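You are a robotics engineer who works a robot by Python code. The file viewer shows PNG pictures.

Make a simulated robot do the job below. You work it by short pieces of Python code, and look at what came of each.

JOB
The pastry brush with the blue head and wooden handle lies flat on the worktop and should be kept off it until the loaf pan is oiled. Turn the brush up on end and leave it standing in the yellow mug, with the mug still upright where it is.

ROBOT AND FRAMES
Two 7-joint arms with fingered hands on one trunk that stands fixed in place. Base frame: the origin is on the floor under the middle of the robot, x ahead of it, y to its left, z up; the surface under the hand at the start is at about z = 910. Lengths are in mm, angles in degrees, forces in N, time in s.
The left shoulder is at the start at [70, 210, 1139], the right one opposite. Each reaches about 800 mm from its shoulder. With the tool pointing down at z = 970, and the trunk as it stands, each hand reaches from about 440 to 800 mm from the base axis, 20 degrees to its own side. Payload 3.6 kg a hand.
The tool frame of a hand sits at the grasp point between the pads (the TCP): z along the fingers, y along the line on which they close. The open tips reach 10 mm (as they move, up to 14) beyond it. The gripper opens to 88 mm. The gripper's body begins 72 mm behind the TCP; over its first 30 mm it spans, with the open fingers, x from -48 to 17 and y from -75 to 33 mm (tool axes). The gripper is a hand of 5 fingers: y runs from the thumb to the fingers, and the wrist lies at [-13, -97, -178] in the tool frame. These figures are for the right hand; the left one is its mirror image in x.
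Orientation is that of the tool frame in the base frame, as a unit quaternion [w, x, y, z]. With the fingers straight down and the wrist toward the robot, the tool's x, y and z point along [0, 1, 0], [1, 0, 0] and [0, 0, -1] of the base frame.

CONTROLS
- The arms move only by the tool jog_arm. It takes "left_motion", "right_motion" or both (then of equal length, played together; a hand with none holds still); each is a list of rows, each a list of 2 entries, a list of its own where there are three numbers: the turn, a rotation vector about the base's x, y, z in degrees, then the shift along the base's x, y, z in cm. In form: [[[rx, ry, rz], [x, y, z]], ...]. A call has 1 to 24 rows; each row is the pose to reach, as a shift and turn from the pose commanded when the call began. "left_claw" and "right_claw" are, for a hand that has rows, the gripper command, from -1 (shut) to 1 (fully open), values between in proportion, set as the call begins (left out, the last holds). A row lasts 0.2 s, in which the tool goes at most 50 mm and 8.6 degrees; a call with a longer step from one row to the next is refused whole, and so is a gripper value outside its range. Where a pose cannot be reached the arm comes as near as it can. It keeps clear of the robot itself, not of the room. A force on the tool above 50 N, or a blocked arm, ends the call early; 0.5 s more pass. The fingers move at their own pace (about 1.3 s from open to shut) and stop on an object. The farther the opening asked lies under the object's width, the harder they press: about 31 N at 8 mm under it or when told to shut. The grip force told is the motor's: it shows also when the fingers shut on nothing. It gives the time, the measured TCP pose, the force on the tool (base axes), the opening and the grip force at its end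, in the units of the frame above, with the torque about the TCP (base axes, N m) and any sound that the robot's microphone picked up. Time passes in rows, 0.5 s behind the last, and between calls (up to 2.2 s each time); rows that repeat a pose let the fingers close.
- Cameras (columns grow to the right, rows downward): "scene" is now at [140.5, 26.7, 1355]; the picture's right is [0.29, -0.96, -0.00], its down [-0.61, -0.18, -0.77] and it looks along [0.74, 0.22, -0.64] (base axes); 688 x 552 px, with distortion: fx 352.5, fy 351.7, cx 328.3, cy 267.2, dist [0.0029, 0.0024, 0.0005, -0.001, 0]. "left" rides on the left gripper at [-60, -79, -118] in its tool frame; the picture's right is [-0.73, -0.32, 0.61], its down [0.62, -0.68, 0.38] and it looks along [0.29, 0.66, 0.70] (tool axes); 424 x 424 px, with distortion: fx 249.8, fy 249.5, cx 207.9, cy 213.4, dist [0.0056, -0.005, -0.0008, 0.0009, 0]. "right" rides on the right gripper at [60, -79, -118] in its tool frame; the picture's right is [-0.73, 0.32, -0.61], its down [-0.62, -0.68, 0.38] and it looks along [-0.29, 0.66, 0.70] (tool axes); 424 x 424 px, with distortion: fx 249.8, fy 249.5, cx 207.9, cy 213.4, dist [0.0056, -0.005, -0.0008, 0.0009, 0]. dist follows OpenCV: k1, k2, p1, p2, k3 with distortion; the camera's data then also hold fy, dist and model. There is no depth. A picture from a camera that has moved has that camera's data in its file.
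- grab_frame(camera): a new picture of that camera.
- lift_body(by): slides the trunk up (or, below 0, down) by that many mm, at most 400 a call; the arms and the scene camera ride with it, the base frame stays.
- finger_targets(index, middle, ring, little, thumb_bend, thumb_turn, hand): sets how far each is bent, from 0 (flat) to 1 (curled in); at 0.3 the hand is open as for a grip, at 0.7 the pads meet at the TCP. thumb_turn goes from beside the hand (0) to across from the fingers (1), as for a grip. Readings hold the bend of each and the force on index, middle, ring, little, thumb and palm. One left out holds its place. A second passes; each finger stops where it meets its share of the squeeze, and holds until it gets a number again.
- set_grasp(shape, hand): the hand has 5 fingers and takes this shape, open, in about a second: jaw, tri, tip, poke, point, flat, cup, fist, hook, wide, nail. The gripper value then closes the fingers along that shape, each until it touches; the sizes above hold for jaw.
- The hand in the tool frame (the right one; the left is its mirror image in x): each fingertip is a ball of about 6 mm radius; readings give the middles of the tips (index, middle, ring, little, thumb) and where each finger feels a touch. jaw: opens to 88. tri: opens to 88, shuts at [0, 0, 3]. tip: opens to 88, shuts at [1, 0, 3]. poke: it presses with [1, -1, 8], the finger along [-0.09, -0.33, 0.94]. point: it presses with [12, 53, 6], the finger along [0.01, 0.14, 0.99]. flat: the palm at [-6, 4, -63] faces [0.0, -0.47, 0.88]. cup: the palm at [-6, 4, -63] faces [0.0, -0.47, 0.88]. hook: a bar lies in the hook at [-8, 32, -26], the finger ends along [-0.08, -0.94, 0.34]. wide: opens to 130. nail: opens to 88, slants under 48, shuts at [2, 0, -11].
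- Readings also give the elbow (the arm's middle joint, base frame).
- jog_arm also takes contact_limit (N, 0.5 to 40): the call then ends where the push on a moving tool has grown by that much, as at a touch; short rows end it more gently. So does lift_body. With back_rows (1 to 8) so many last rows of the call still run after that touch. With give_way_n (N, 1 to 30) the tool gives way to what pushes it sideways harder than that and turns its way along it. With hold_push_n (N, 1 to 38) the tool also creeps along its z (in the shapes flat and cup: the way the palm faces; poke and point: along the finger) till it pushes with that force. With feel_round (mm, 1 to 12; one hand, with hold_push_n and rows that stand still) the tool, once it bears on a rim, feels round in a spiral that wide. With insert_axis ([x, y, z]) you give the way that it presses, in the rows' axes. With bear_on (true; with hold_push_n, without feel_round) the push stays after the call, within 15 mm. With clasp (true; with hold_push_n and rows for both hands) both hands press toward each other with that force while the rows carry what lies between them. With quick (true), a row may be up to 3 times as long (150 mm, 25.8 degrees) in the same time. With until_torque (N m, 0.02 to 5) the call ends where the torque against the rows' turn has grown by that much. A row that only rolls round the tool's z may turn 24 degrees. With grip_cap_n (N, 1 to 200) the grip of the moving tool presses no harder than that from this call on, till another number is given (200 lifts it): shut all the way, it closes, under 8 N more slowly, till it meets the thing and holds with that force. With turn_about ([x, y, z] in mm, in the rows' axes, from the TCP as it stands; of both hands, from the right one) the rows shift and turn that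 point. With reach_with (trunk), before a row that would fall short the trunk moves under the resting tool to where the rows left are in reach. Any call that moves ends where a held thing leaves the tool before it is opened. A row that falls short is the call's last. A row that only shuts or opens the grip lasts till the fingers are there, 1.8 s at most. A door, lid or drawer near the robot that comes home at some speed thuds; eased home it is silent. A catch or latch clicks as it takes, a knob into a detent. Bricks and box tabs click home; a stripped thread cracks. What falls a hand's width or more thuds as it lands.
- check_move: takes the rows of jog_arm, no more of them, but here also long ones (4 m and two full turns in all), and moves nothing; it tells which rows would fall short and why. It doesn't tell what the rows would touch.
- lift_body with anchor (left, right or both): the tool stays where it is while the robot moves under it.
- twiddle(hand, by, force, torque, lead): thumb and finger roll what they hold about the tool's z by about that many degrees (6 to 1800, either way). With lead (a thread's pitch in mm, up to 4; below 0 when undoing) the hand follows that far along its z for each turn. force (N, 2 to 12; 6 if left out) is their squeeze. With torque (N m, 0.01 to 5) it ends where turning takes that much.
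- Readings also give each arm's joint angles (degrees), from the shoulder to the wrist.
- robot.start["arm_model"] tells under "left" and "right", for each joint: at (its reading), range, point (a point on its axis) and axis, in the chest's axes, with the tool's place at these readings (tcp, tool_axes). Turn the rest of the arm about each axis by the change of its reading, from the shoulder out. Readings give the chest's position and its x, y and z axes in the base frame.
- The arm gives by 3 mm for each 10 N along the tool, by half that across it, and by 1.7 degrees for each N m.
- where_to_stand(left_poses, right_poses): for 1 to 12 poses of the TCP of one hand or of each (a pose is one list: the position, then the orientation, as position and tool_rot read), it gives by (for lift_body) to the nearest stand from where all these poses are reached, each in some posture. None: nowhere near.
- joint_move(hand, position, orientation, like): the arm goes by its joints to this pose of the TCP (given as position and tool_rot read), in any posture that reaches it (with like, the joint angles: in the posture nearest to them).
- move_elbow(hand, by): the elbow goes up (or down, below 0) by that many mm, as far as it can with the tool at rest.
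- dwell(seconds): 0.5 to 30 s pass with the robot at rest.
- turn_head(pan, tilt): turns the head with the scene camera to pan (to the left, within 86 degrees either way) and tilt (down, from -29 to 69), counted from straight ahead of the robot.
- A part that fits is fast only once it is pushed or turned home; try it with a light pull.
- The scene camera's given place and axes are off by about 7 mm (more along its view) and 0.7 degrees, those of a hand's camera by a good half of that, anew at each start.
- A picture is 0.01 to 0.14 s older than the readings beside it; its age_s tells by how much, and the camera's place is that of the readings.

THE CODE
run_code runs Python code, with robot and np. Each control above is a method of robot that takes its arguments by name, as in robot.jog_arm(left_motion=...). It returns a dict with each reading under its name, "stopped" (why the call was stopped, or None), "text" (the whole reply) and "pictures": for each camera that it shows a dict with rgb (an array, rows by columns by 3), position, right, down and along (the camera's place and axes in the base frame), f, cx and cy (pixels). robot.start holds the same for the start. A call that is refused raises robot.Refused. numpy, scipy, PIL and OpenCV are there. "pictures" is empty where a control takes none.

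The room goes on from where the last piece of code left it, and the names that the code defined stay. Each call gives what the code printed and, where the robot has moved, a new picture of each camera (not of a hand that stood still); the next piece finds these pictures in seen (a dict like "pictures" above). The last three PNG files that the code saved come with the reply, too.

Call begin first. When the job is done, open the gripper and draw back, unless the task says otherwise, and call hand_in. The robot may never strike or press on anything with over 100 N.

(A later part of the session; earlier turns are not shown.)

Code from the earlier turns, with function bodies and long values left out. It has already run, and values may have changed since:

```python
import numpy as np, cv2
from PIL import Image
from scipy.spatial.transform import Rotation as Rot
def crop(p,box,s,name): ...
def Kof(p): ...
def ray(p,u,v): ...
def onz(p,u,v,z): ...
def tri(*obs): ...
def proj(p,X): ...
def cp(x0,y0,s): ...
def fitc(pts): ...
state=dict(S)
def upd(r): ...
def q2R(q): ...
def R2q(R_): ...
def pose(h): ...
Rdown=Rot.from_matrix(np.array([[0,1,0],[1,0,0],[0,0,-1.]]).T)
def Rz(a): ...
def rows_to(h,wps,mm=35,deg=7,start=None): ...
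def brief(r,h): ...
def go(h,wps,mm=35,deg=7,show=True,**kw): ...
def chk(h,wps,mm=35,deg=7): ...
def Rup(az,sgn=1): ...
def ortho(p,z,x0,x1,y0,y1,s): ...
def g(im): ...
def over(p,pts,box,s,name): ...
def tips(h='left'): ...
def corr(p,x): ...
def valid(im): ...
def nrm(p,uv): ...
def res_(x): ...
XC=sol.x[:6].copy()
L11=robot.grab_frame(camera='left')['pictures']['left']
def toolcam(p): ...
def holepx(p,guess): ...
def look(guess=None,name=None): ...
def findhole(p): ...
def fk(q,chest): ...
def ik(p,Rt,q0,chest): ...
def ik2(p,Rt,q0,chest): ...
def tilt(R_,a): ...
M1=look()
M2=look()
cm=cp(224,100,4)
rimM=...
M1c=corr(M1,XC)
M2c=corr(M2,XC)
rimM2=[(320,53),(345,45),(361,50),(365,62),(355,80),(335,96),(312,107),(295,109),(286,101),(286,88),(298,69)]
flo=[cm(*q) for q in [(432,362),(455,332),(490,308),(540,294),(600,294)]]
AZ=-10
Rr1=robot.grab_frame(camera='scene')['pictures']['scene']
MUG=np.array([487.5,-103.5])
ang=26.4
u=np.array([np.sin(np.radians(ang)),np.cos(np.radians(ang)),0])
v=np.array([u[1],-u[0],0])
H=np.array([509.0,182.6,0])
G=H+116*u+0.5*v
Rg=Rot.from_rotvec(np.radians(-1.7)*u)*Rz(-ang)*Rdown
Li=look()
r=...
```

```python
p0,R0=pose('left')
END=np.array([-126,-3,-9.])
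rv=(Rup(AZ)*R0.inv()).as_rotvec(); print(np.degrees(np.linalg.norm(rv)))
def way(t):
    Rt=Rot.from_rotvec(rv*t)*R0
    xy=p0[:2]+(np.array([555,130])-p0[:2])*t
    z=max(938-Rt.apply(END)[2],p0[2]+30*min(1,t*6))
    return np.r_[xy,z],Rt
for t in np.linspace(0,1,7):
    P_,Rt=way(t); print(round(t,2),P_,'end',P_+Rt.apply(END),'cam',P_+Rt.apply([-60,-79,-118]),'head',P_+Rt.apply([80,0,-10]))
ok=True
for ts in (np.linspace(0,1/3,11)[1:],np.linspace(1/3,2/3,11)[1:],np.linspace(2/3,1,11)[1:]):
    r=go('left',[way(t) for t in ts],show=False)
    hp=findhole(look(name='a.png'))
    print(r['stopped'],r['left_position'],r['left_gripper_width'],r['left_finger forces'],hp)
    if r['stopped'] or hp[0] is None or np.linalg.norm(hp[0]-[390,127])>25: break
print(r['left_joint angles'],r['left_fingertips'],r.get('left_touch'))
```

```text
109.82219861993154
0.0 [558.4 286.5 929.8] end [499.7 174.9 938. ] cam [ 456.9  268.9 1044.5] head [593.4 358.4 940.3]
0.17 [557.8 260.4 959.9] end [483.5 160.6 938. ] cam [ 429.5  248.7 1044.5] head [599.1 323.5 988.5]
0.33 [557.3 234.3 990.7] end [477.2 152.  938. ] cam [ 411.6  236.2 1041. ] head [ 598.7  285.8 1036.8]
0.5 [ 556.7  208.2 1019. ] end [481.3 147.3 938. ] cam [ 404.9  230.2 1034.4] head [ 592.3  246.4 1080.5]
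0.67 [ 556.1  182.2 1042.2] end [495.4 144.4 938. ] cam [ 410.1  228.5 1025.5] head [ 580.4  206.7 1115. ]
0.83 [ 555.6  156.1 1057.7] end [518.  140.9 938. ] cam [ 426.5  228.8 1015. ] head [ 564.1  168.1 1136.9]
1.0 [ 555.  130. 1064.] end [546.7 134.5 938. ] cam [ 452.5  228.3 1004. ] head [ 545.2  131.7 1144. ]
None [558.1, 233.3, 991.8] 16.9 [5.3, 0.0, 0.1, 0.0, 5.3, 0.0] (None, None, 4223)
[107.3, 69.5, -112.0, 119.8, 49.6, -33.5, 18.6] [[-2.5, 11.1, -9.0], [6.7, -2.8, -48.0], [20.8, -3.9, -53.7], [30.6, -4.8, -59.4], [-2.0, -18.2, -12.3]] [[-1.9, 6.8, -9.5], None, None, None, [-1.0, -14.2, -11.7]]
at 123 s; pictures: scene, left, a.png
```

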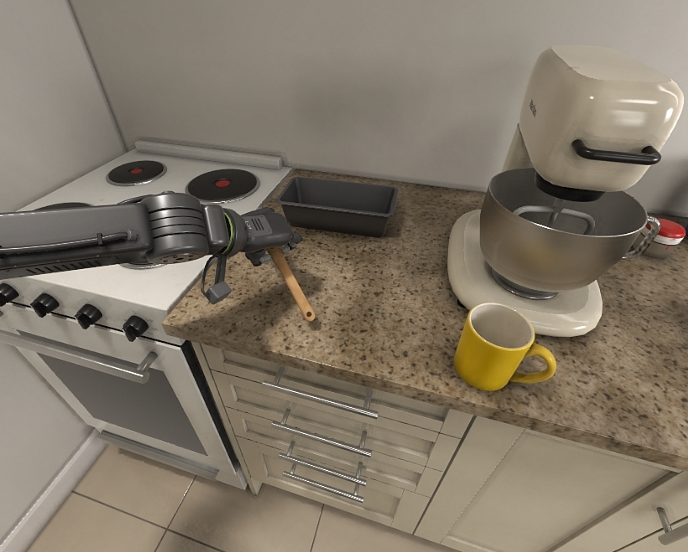

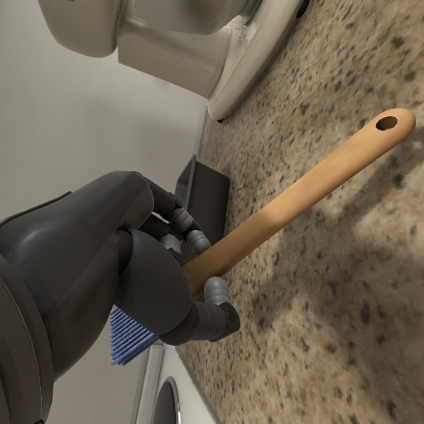

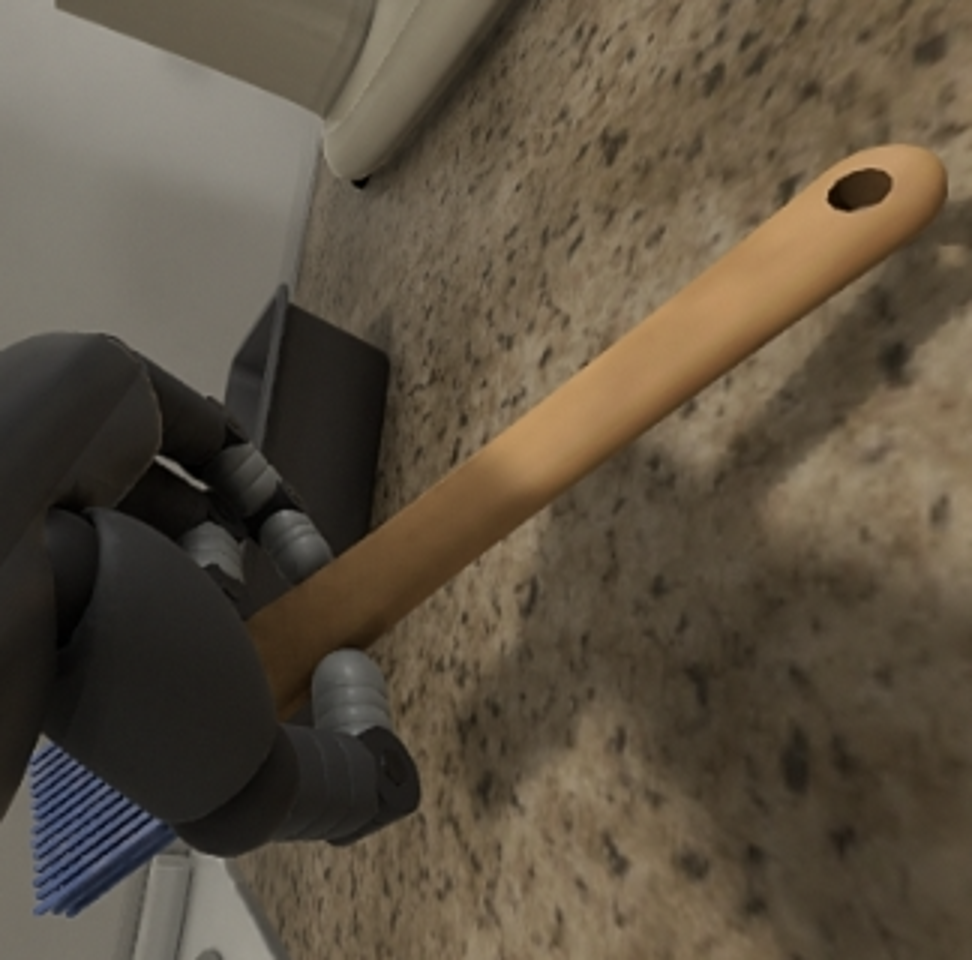

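```python
for k,ts in enumerate((np.linspace(1/3,2/3,11)[1:],np.linspace(2/3,1,11)[1:])):
    r=go('left',[way(t) for t in ts],show=False)
    look(name='ab'[k]+'.png')
    print(r['stopped'],r['left_position'],r['left_gripper_width'],r['left_finger forces'])
    if r['stopped'] or r['left_gripper_width']<14.5: break
print(r['left_joint angles'],r['left_fingertips'],r.get('left_touch'))
```

```text
None [555.0, 184.9, 1041.6] 16.6 [5.3, 0.0, 0.0, 0.1, 5.4, 0.1]
None [556.8, 127.1, 1063.6] 16.5 [5.4, 0.1, 0.0, 0.0, 5.4, 0.0]
[74.0, 66.9, -83.6, 123.4, -33.0, -10.0, 23.2] [[-2.7, 10.8, -10.3], [6.7, -2.8, -48.0], [20.8, -3.9, -53.7], [30.6, -4.8, -59.4], [-0.1, -18.9, -11.6]] [[-2.5, 7.5, -9.6], None, None, None, [-1.2, -14.8, -12.0]]
at 128 s; pictures: scene, left, a.png, b.png
```

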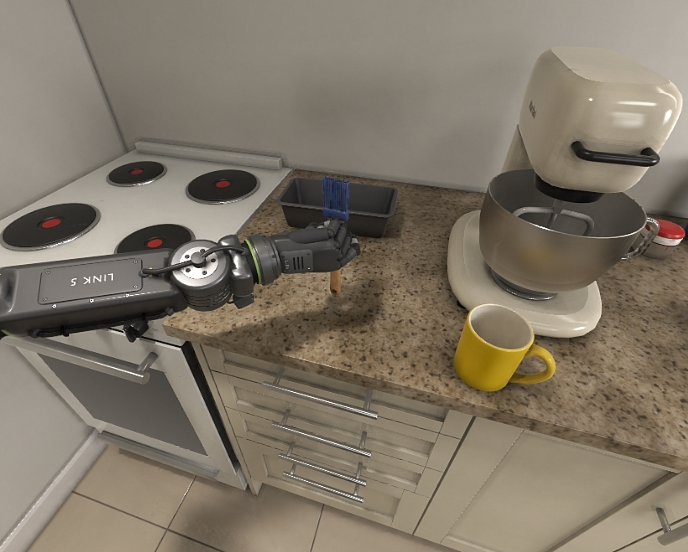

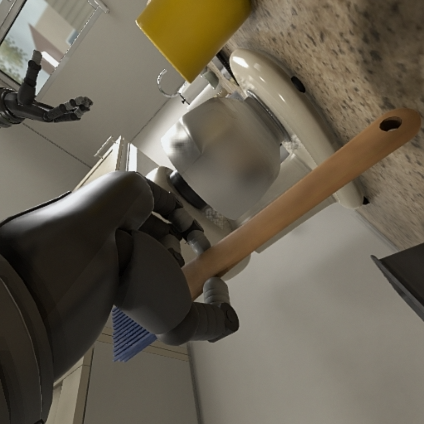

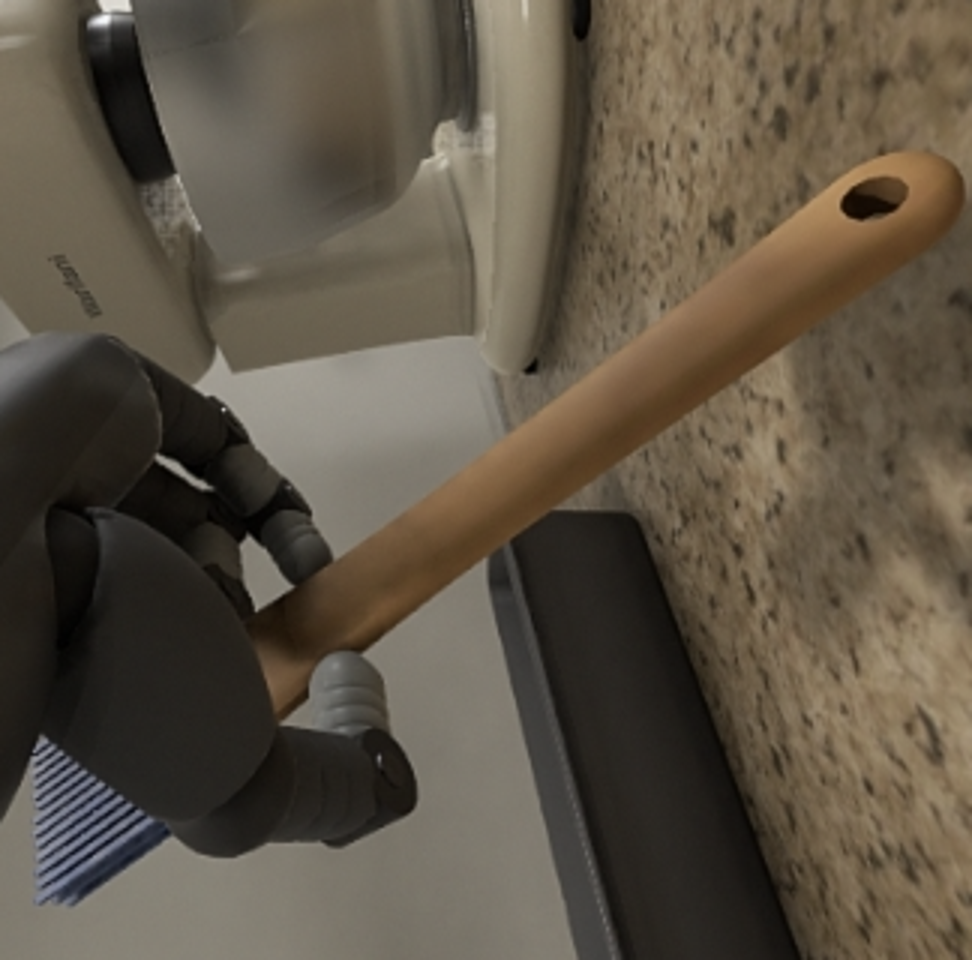

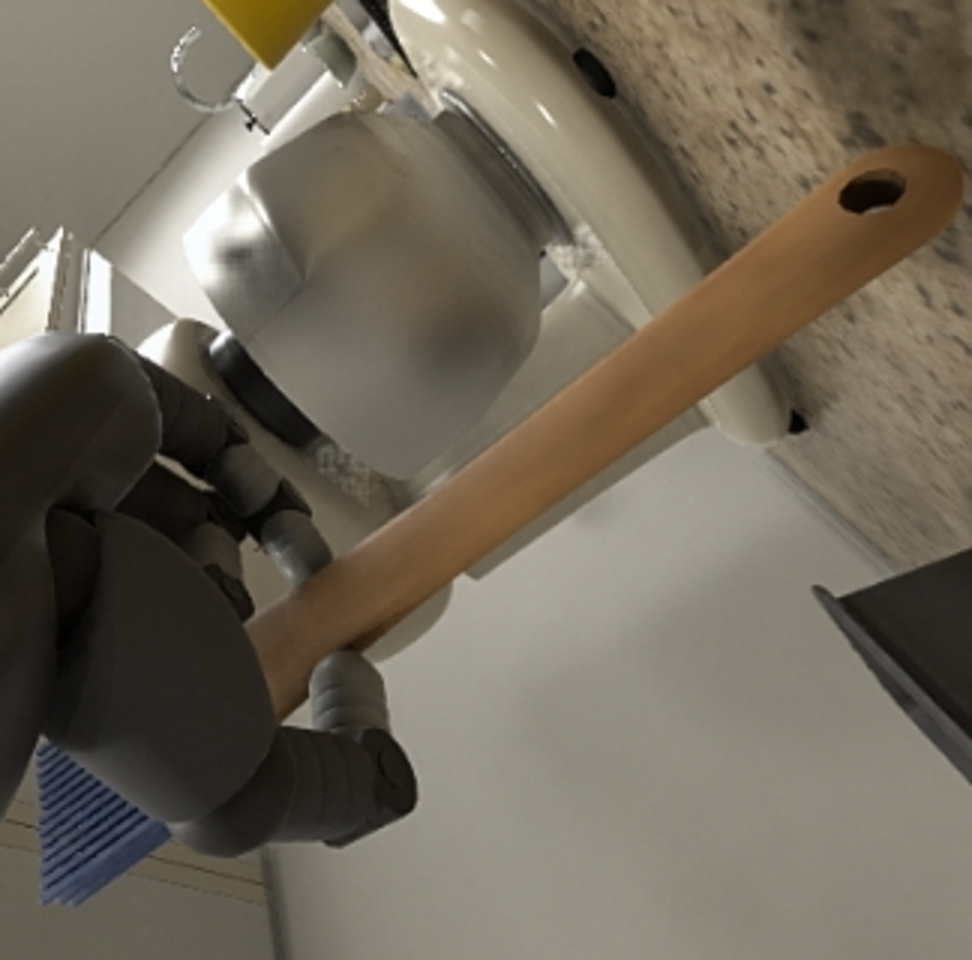

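```python
def brush_in_tool(p_,hp):
    o,d=ray(toolcam(p_),*hp)
    pin=np.array([-1.8,-3.8,-10.8-4])   # pinch centre, shifted to the handle's near face
    ts=np.linspace(80,220,1401);X=o+ts[:,None]*d
    # the hole lies 115 mm down the handle from the pinch
    k=np.argmin(np.abs((X[:,0]-pin[0])+115)); hole=X[k]
    ax=(pin-hole)/np.linalg.norm(pin-hole)
    return hole+[0,0,4]-9*ax,ax
for p_,hp in ((L11,(387.9,123)),(seen['left'],(390.5,123.5))): print(brush_in_tool(p_,hp)[0],np.round(brush_in_tool(p_,hp)[1],3).tolist())
END,AXB=brush_in_tool(seen['left'],(390.5,123.5))
RU=Rup(AZ)
T=np.r_[MUG,1032]-RU.apply(END); print(T)
r=go('left',[((525,40,1110),RU),((510,-15,T[2]),RU),(T,RU)],mm=14)
print(r['left_fingertips'],r.get('left_touch'))
Lj=look(name='a.png')
Rj=robot.grab_frame(camera='right')['pictures']['right']
crop(Rj,(0,0,212,212),4,'b.png')
```

```text
[-125.8    1.4   -5.7] [0.998, -0.042, -0.041]
[-125.8   -0.3   -6.5] [0.999, -0.028, -0.034]
[ 493.9 -104.9 1157.8]
stopped: None
   position [494.4, -104.2, 1156.7]
   tool_rot [0.058, 0.703, -0.062, 0.706]
   force [0.6, 0.3, -0.5]
   torque [-0.06, 0.0, 0.03]
   gripper_width 16.5
   grip_force 4.5
   finger forces [5.3, 0.0, 0.1, 0.1, 5.2, 0.1]
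   joint angles [106.2, 24.6, -98.2, 125.8, 3.9, -53.1, 11.6]
   elbow [352.8, 312.6, 1212.7]
[[-2.7, 10.8, -10.3], [6.7, -2.8, -48.0], [20.8, -3.9, -53.7], [30.6, -4.8, -59.4], [-0.1, -18.9, -11.6]] [[-1.7, 7.5, -10.3], None, None, None, [-0.5, -14.7, -12.3]]
at 133 s; pictures: scene, left, a.png, b.png
```

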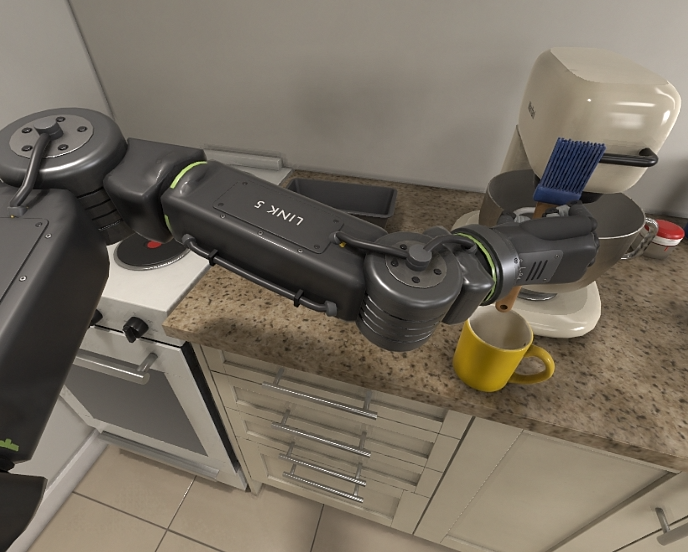

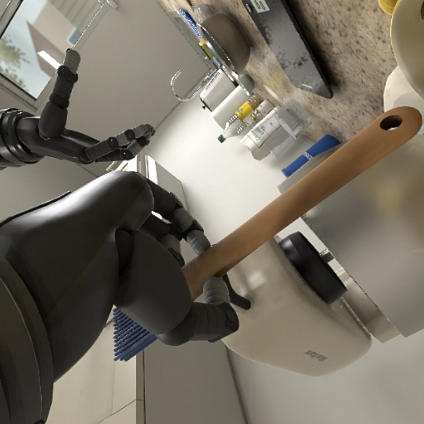

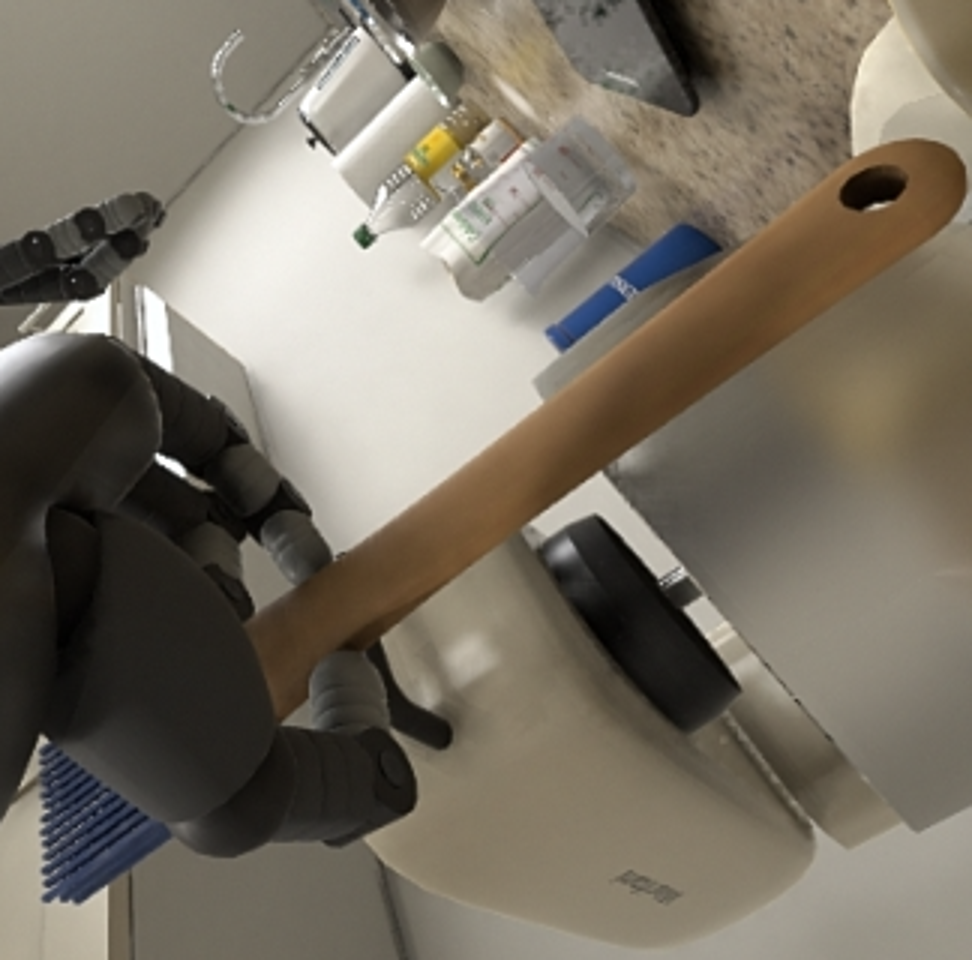

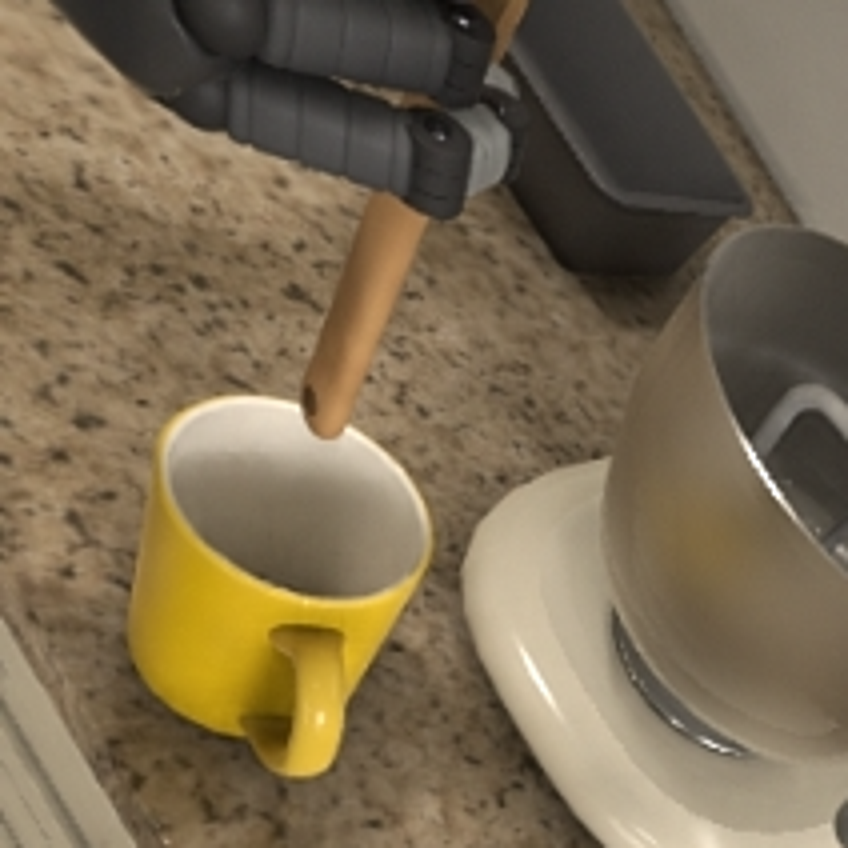

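```python
r=go('left',[(T-[0,0,92],RU)],mm=5,contact_limit=3)
print(r['left_fingertips'],r.get('left_touch'))
Lk=look(name='a.png')
Rk=robot.grab_frame(camera='right')['pictures']['right']
crop(Rk,(0,20,180,212),5,'b.png')
```

```text
stopped: None
   position [493.9, -104.5, 1067.5]
   tool_rot [0.064, 0.706, -0.061, 0.703]
   force [0.0, -1.0, -1.4]
   torque [0.01, -0.02, 0.0]
   gripper_width 17.1
   grip_force 4.9
   finger forces [4.8, 0.0, 0.0, 0.0, 4.8, 0.0]
   joint angles [92.5, 23.8, -104.1, 125.1, -14.4, -55.4, 15.1]
   elbow [360.2, 308.0, 1144.6]
[[-2.9, 10.6, -10.2], [6.7, -2.8, -48.0], [20.8, -3.9, -53.7], [30.6, -4.8, -59.4], [-1.6, -19.7, -11.6]] [[-1.9, 7.4, -10.1], None, None, None, [-0.3, -14.7, -12.4]]
at 138 s; pictures: scene, left, a.png, b.png
```

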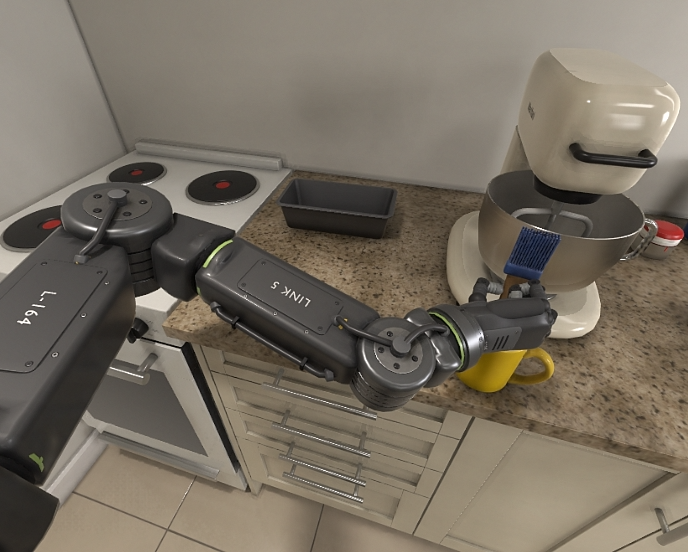

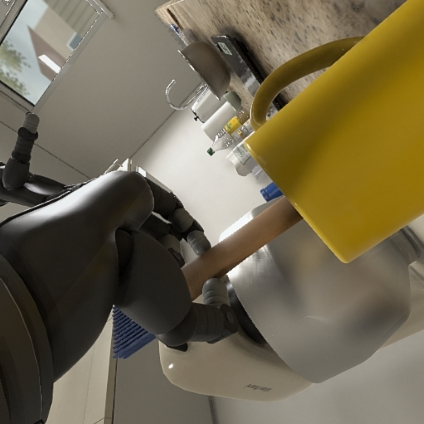

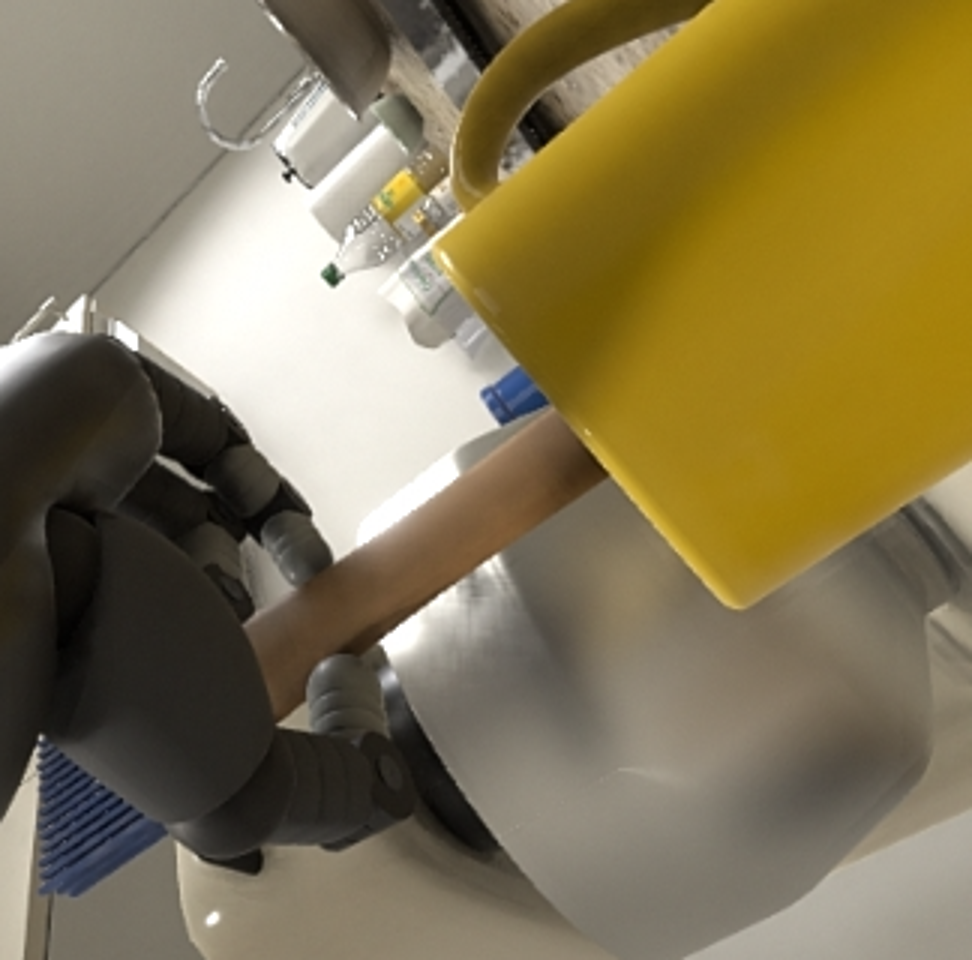

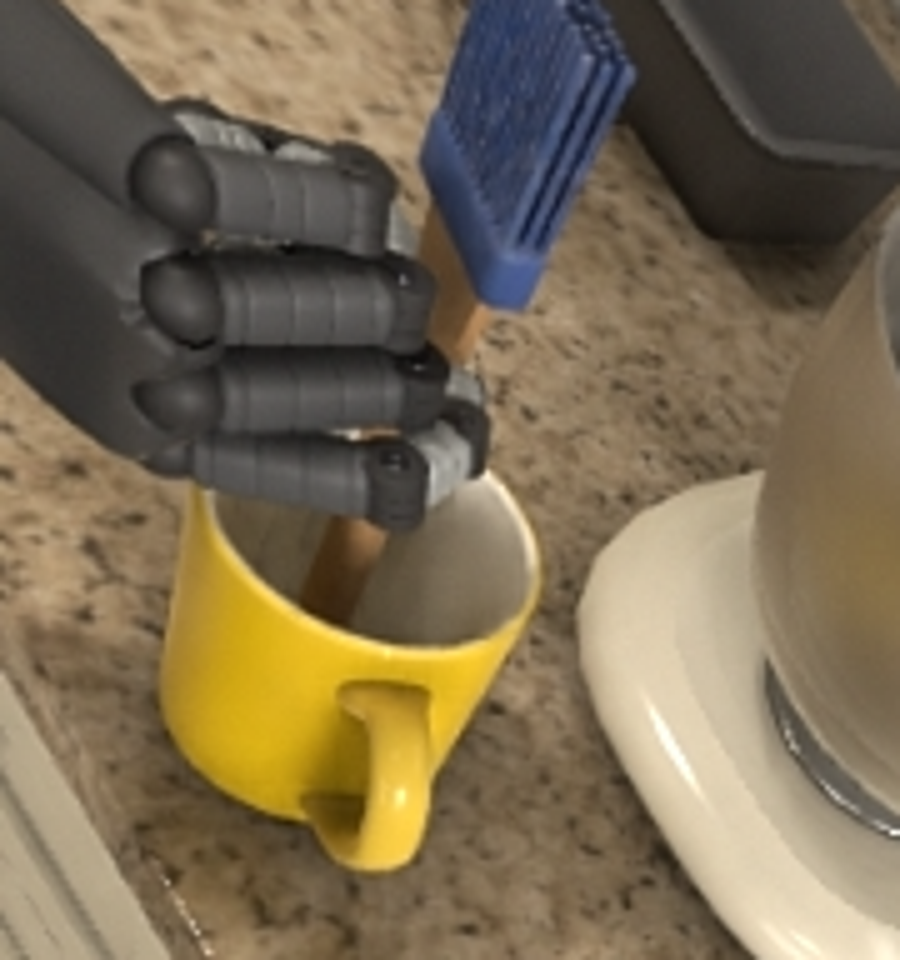

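```python
r=go('left',[((T[0],T[1],1054),RU)],mm=3,contact_limit=2,show=False); print(r['stopped'],r['left_position'])
if not r['stopped']:
    r=go('left',[((T[0],T[1],1038),RU)],mm=0.8,contact_limit=2)
print(r['left_fingertips'],r.get('left_touch'))
Lm=look(name='a.png')
Rm_=robot.grab_frame(camera='right')['pictures']['right']
crop(Rm_,(0,20,180,212),5,'b.png')
```

```text
None [492.9, -105.1, 1053.3]
stopped: stopped in row 20 (left hand): the force on the tool changed by as much as was asked; the commanded pose now lies on the row's line, as far along as the tool got
   position [494.3, -103.6, 1038.5]
   tool_rot [0.062, 0.704, -0.064, 0.705]
   force [-1.2, -0.4, 1.7]
   torque [0.02, 0.01, -0.03]
   gripper_width 16.6
   grip_force 5.1
   finger forces [5.3, 0.1, 0.1, 0.0, 5.2, 0.1]
   joint angles [88.1, 23.6, -105.5, 123.5, -19.6, -55.2, 15.2]
   elbow [360.4, 307.5, 1118.9]
[[-2.9, 10.6, -10.2], [6.7, -2.8, -48.0], [20.8, -3.9, -53.7], [30.6, -4.8, -59.4], [-1.9, -18.7, -13.0]] [[-1.9, 7.0, -9.6], None, None, None, [-0.6, -15.2, -11.7]]
at 144 s; pictures: scene, left, a.png, b.png
```

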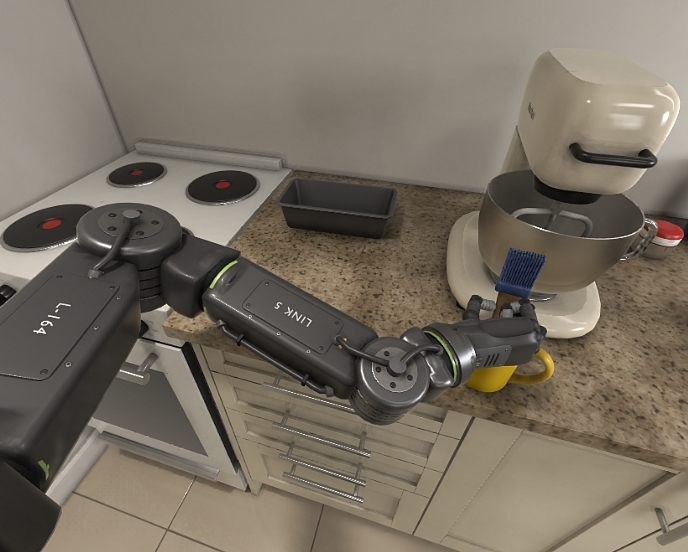

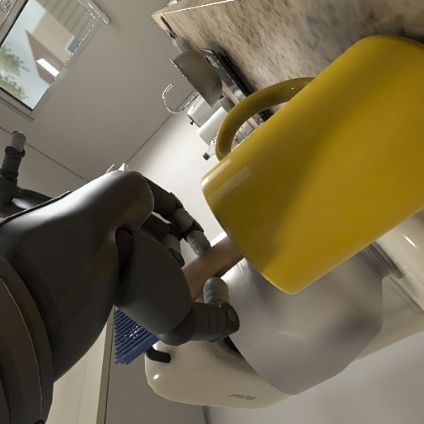

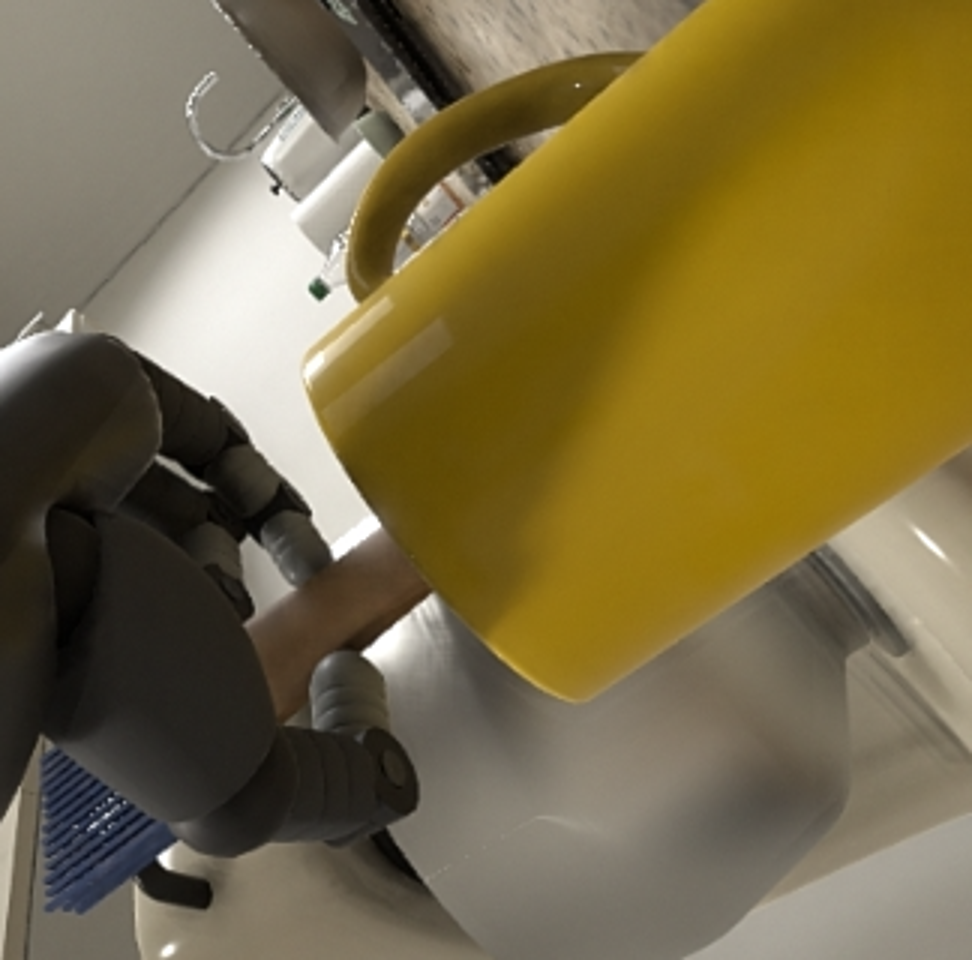

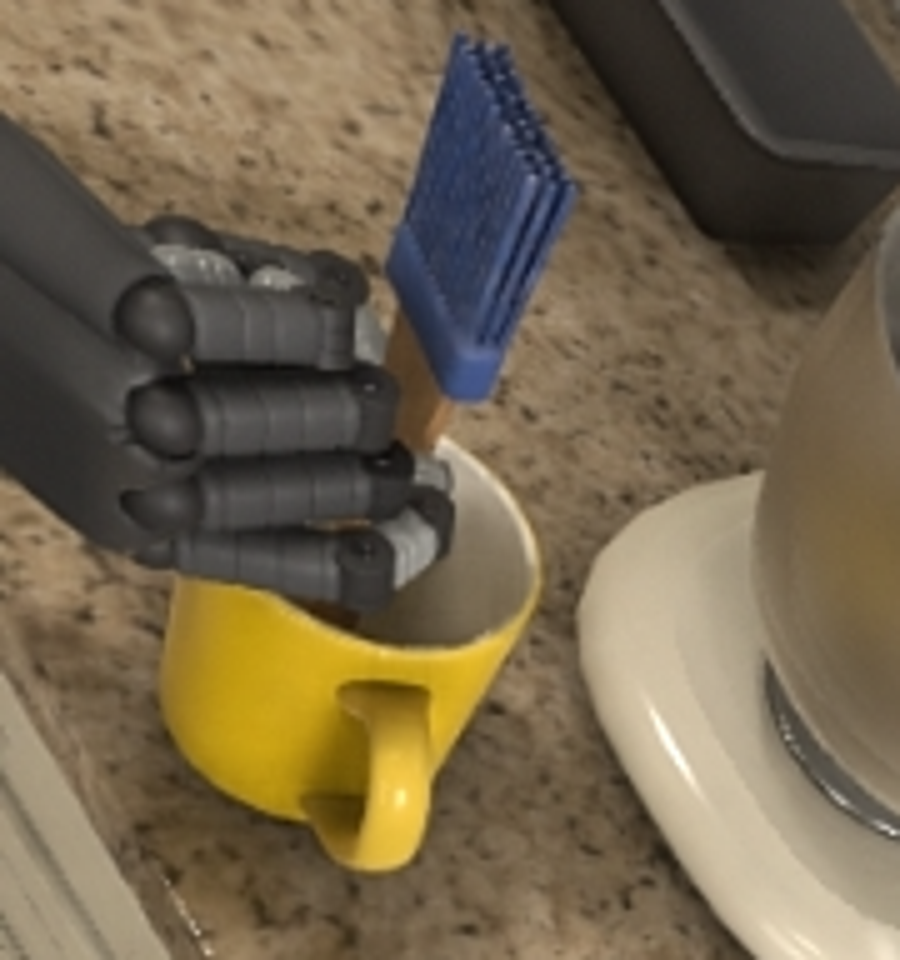

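```python
p,Rc=pose('left')
Eb=p+Rc.apply(END)+[0,0,1.8]; print(Eb)
wps=[(p+[0,0,1.8],Rc)]
for a_ in np.arange(1.5,18.1,1.5):
    Rt=tilt(Rc,a_); wps.append((Eb-Rt.apply(END),Rt))
r=go('left',wps,contact_limit=3)
print(r['left_fingertips'],r.get('left_touch'))
p,Rt=pose('left'); e_=p+Rt.apply(END); ax=Rt.apply(AXB); print('end',e_,'at rim',e_+ax*(1005-e_[2])/ax[2]-np.r_[MUG,0])
Ln=look(name='a.png')
Rn=robot.grab_frame(camera='right')['pictures']['right']
crop(Rn,(0,20,180,212),5,'b.png')
```

```text
[ 488.1 -101.8  914.5]
stopped: None
   position [532.9, -111.4, 1032.0]
   tool_rot [0.052, 0.806, -0.071, 0.586]
   force [0.6, 0.8, -0.5]
   torque [0.03, -0.01, -0.01]
   gripper_width 16.3
   grip_force 5.4
   finger forces [5.5, 0.1, 0.0, 0.0, 5.5, 0.0]
   joint angles [96.8, 22.0, -104.1, 114.6, 7.6, -41.9, 15.0]
   elbow [364.9, 297.6, 1166.7]
[[-2.9, 10.6, -10.2], [6.7, -2.8, -48.0], [20.8, -3.9, -53.7], [30.6, -4.8, -59.4], [-1.3, -19.3, -11.9]] [[-1.7, 7.3, -10.0], None, None, None, [-0.2, -15.0, -11.0]]
end [ 488.6 -103.3  914.4] at rim [  27.2   -1.7 1005. ]
at 147 s; pictures: scene, left, a.png, b.png
```

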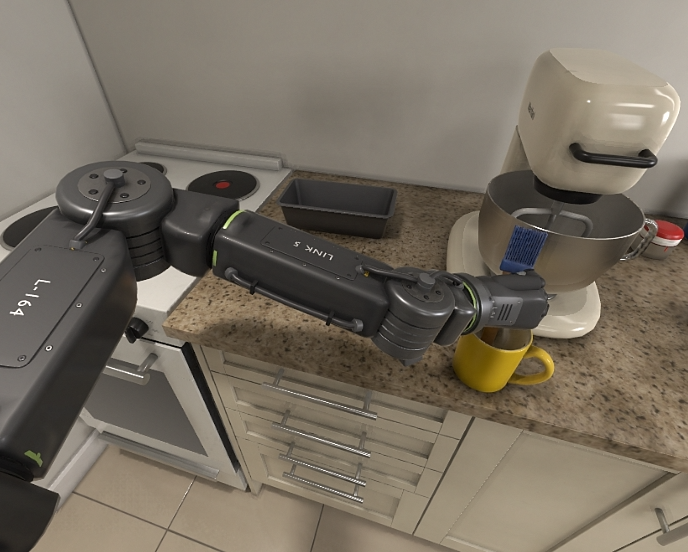

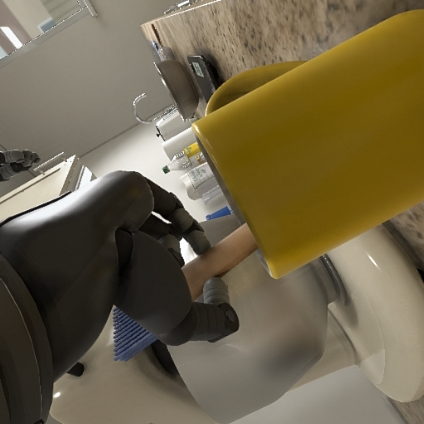

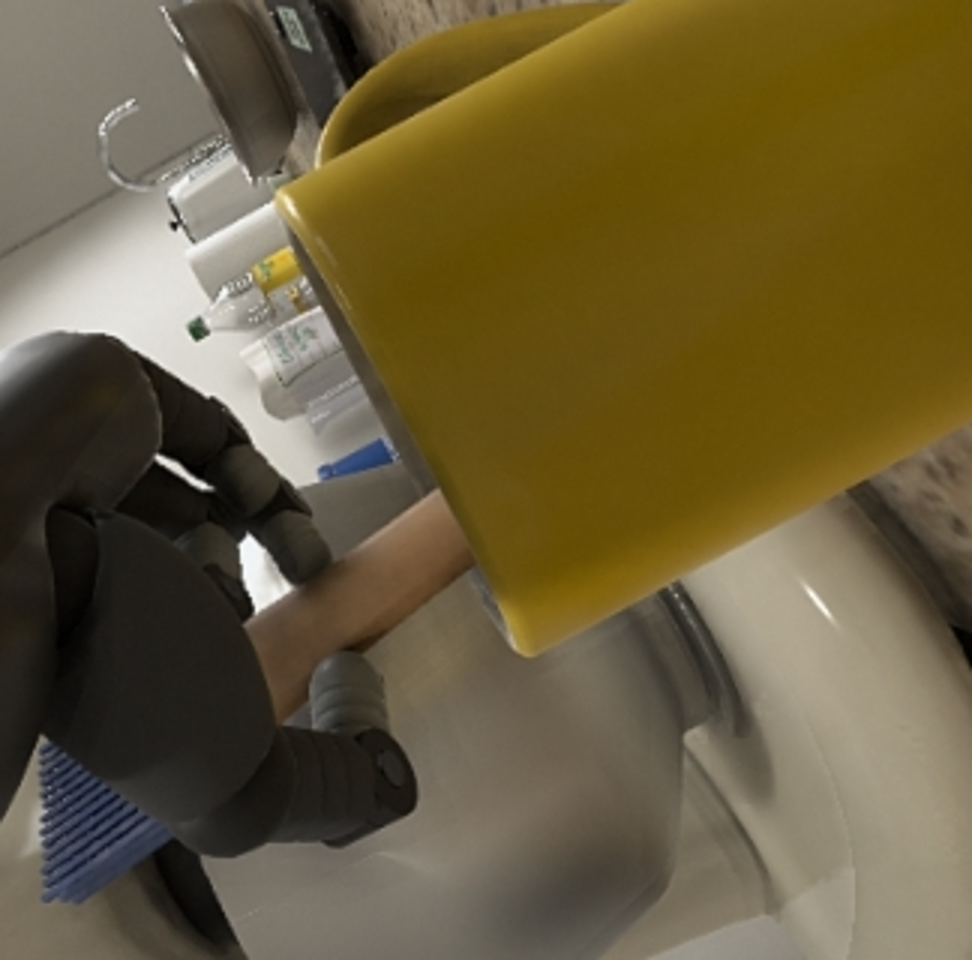

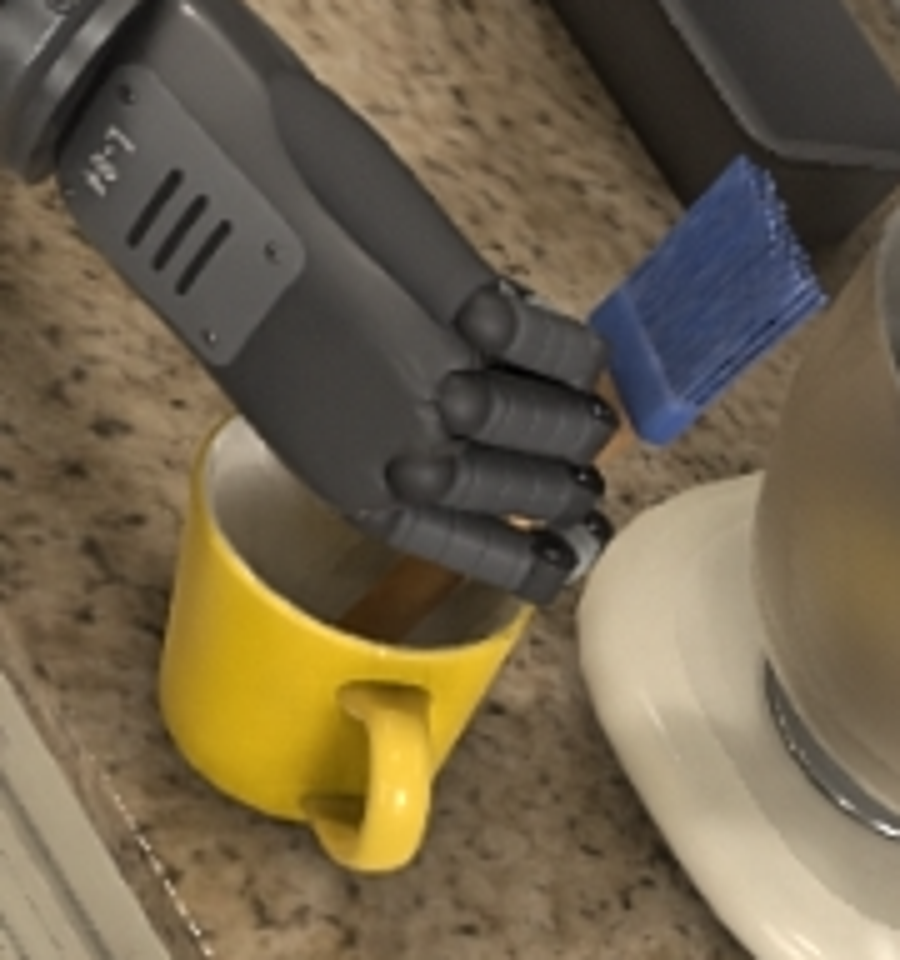

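```python
r=upd(robot.jog_arm(left_motion=[[[0,0,0],[0,0,0]]]*7,left_claw=-0.05))
brief(r,'left'); print([l for l in r['text'].split('\n') if 'sound' in l or 'heard' in l])
r=upd(robot.dwell(seconds=1.5)); print(r['left_finger forces'],r.get('left_touch'))
Lo=look(name='a.png')
Ro=robot.grab_frame(camera='right')['pictures']['right']
crop(Ro,(0,20,200,212),5,'b.png')
```

```text
stopped: None
   position [532.8, -111.6, 1032.0]
   tool_rot [0.052, 0.806, -0.071, 0.586]
   force [0.2, 0.8, 0.7]
   torque [-0.02, 0.01, -0.03]
   gripper_width 41.7
   grip_force 0.0
   finger forces [0.0, 0.0, 0.0, 0.0, 0.0, 0.1]
   joint angles [96.8, 22.0, -104.1, 114.6, 7.6, -41.9, 15.0]
   elbow [364.9, 297.6, 1166.7]
[]
[0.0, 0.0, 0.1, 0.1, 0.0, 0.0] None
at 151 s; pictures: scene, left, a.png, b.png
```

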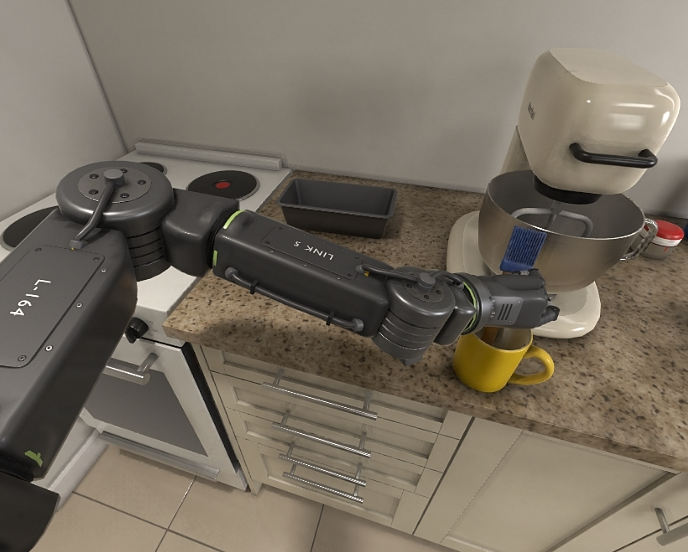

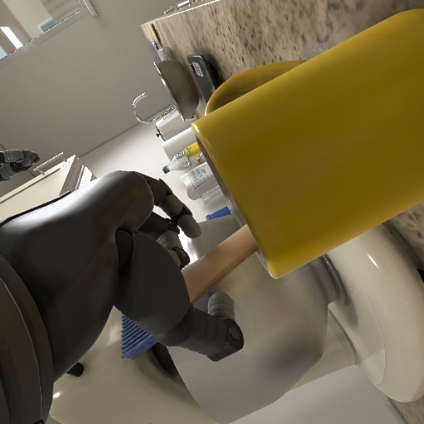

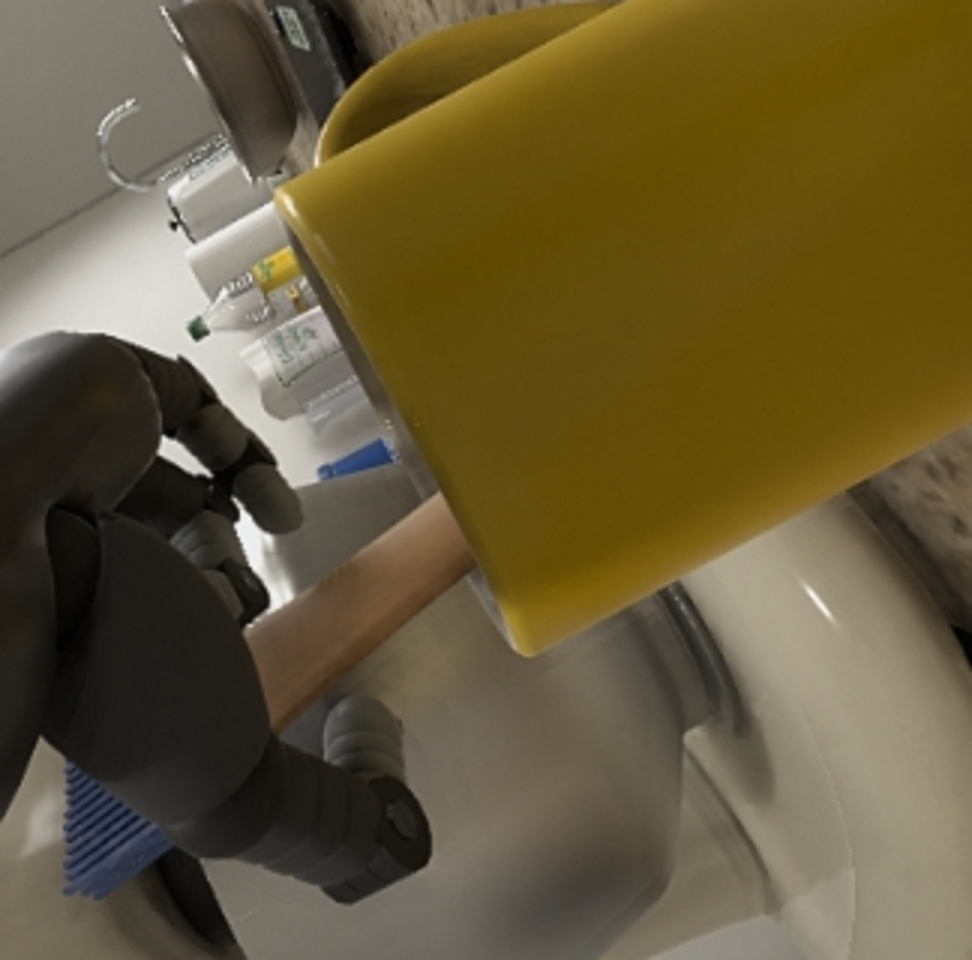

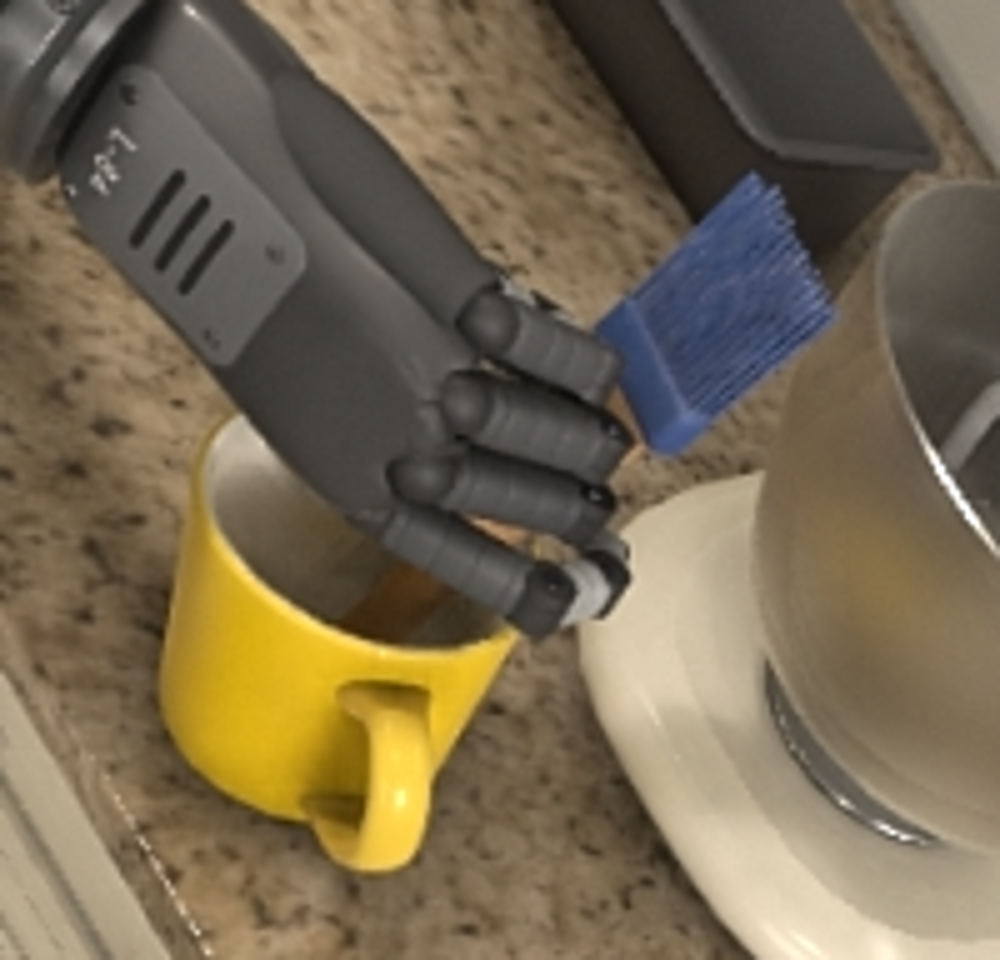

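```python
p,Rc=pose('left')
p1=p+Rc.apply([4,0,-62]); p2=p1+[0,70,60]; p3=np.array([500,150,1130.])
print(p1,p2)
c_=chk('left',[(p1,Rc),(p2,Rc),(p3,Rc)])
if 'every row' in c_['text']:
    r=go('left',[(p1,Rc)],mm=5,contact_limit=4)
    look(name='a.png')
    if not r['stopped']:
        r=go('left',[(p2,Rc),(p3,Rc)],mm=15)
Rp=robot.grab_frame(camera='right')['pictures']['right']
crop(Rp,(0,20,200,212),5,'b.png')
```

```text
[ 476.  -101.5 1054.9] [ 476.   -31.5 1114.9]
every row is in reach
left fingertips at the last pose, as now bent (base frame): [[485.0, 125.0, 1133.0], [465.0, 159.0, 1150.0], [464.0, 163.0, 1165.0], [461.0, 164.0, 1175.0], [494.0, 180.0, 1133.0]]
stopped: None
   position [475.3, -100.8, 1055.6]
   tool_rot [0.052, 0.806, -0.071, 0.586]
   force [0.6, 0.0, 0.6]
   torque [0.02, -0.04, -0.01]
   gripper_width 41.7
   grip_force 0.0
   finger forces [0.0, 0.1, 0.0, 0.0, 0.0, 0.1]
   joint angles [101.2, 24.0, -103.1, 127.4, 10.9, -51.7, 16.5]
   elbow [357.7, 309.5, 1188.2]
stopped: None
   position [500.7, 148.7, 1129.8]
   tool_rot [0.052, 0.806, -0.071, 0.586]
   force [-0.2, -0.4, 0.2]
   torque [-0.03, 0.04, 0.02]
   gripper_width 41.7
   grip_force 0.1
   finger forces [0.0, 0.1, 0.1, 0.0, 0.0, 0.0]
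   joint angles [148.4, 68.4, -142.7, 132.3, 61.0, -6.6, -32.9]
   elbow [154.2, 488.3, 1237.8]
at 160 s; pictures: scene, left, a.png, b.png
```

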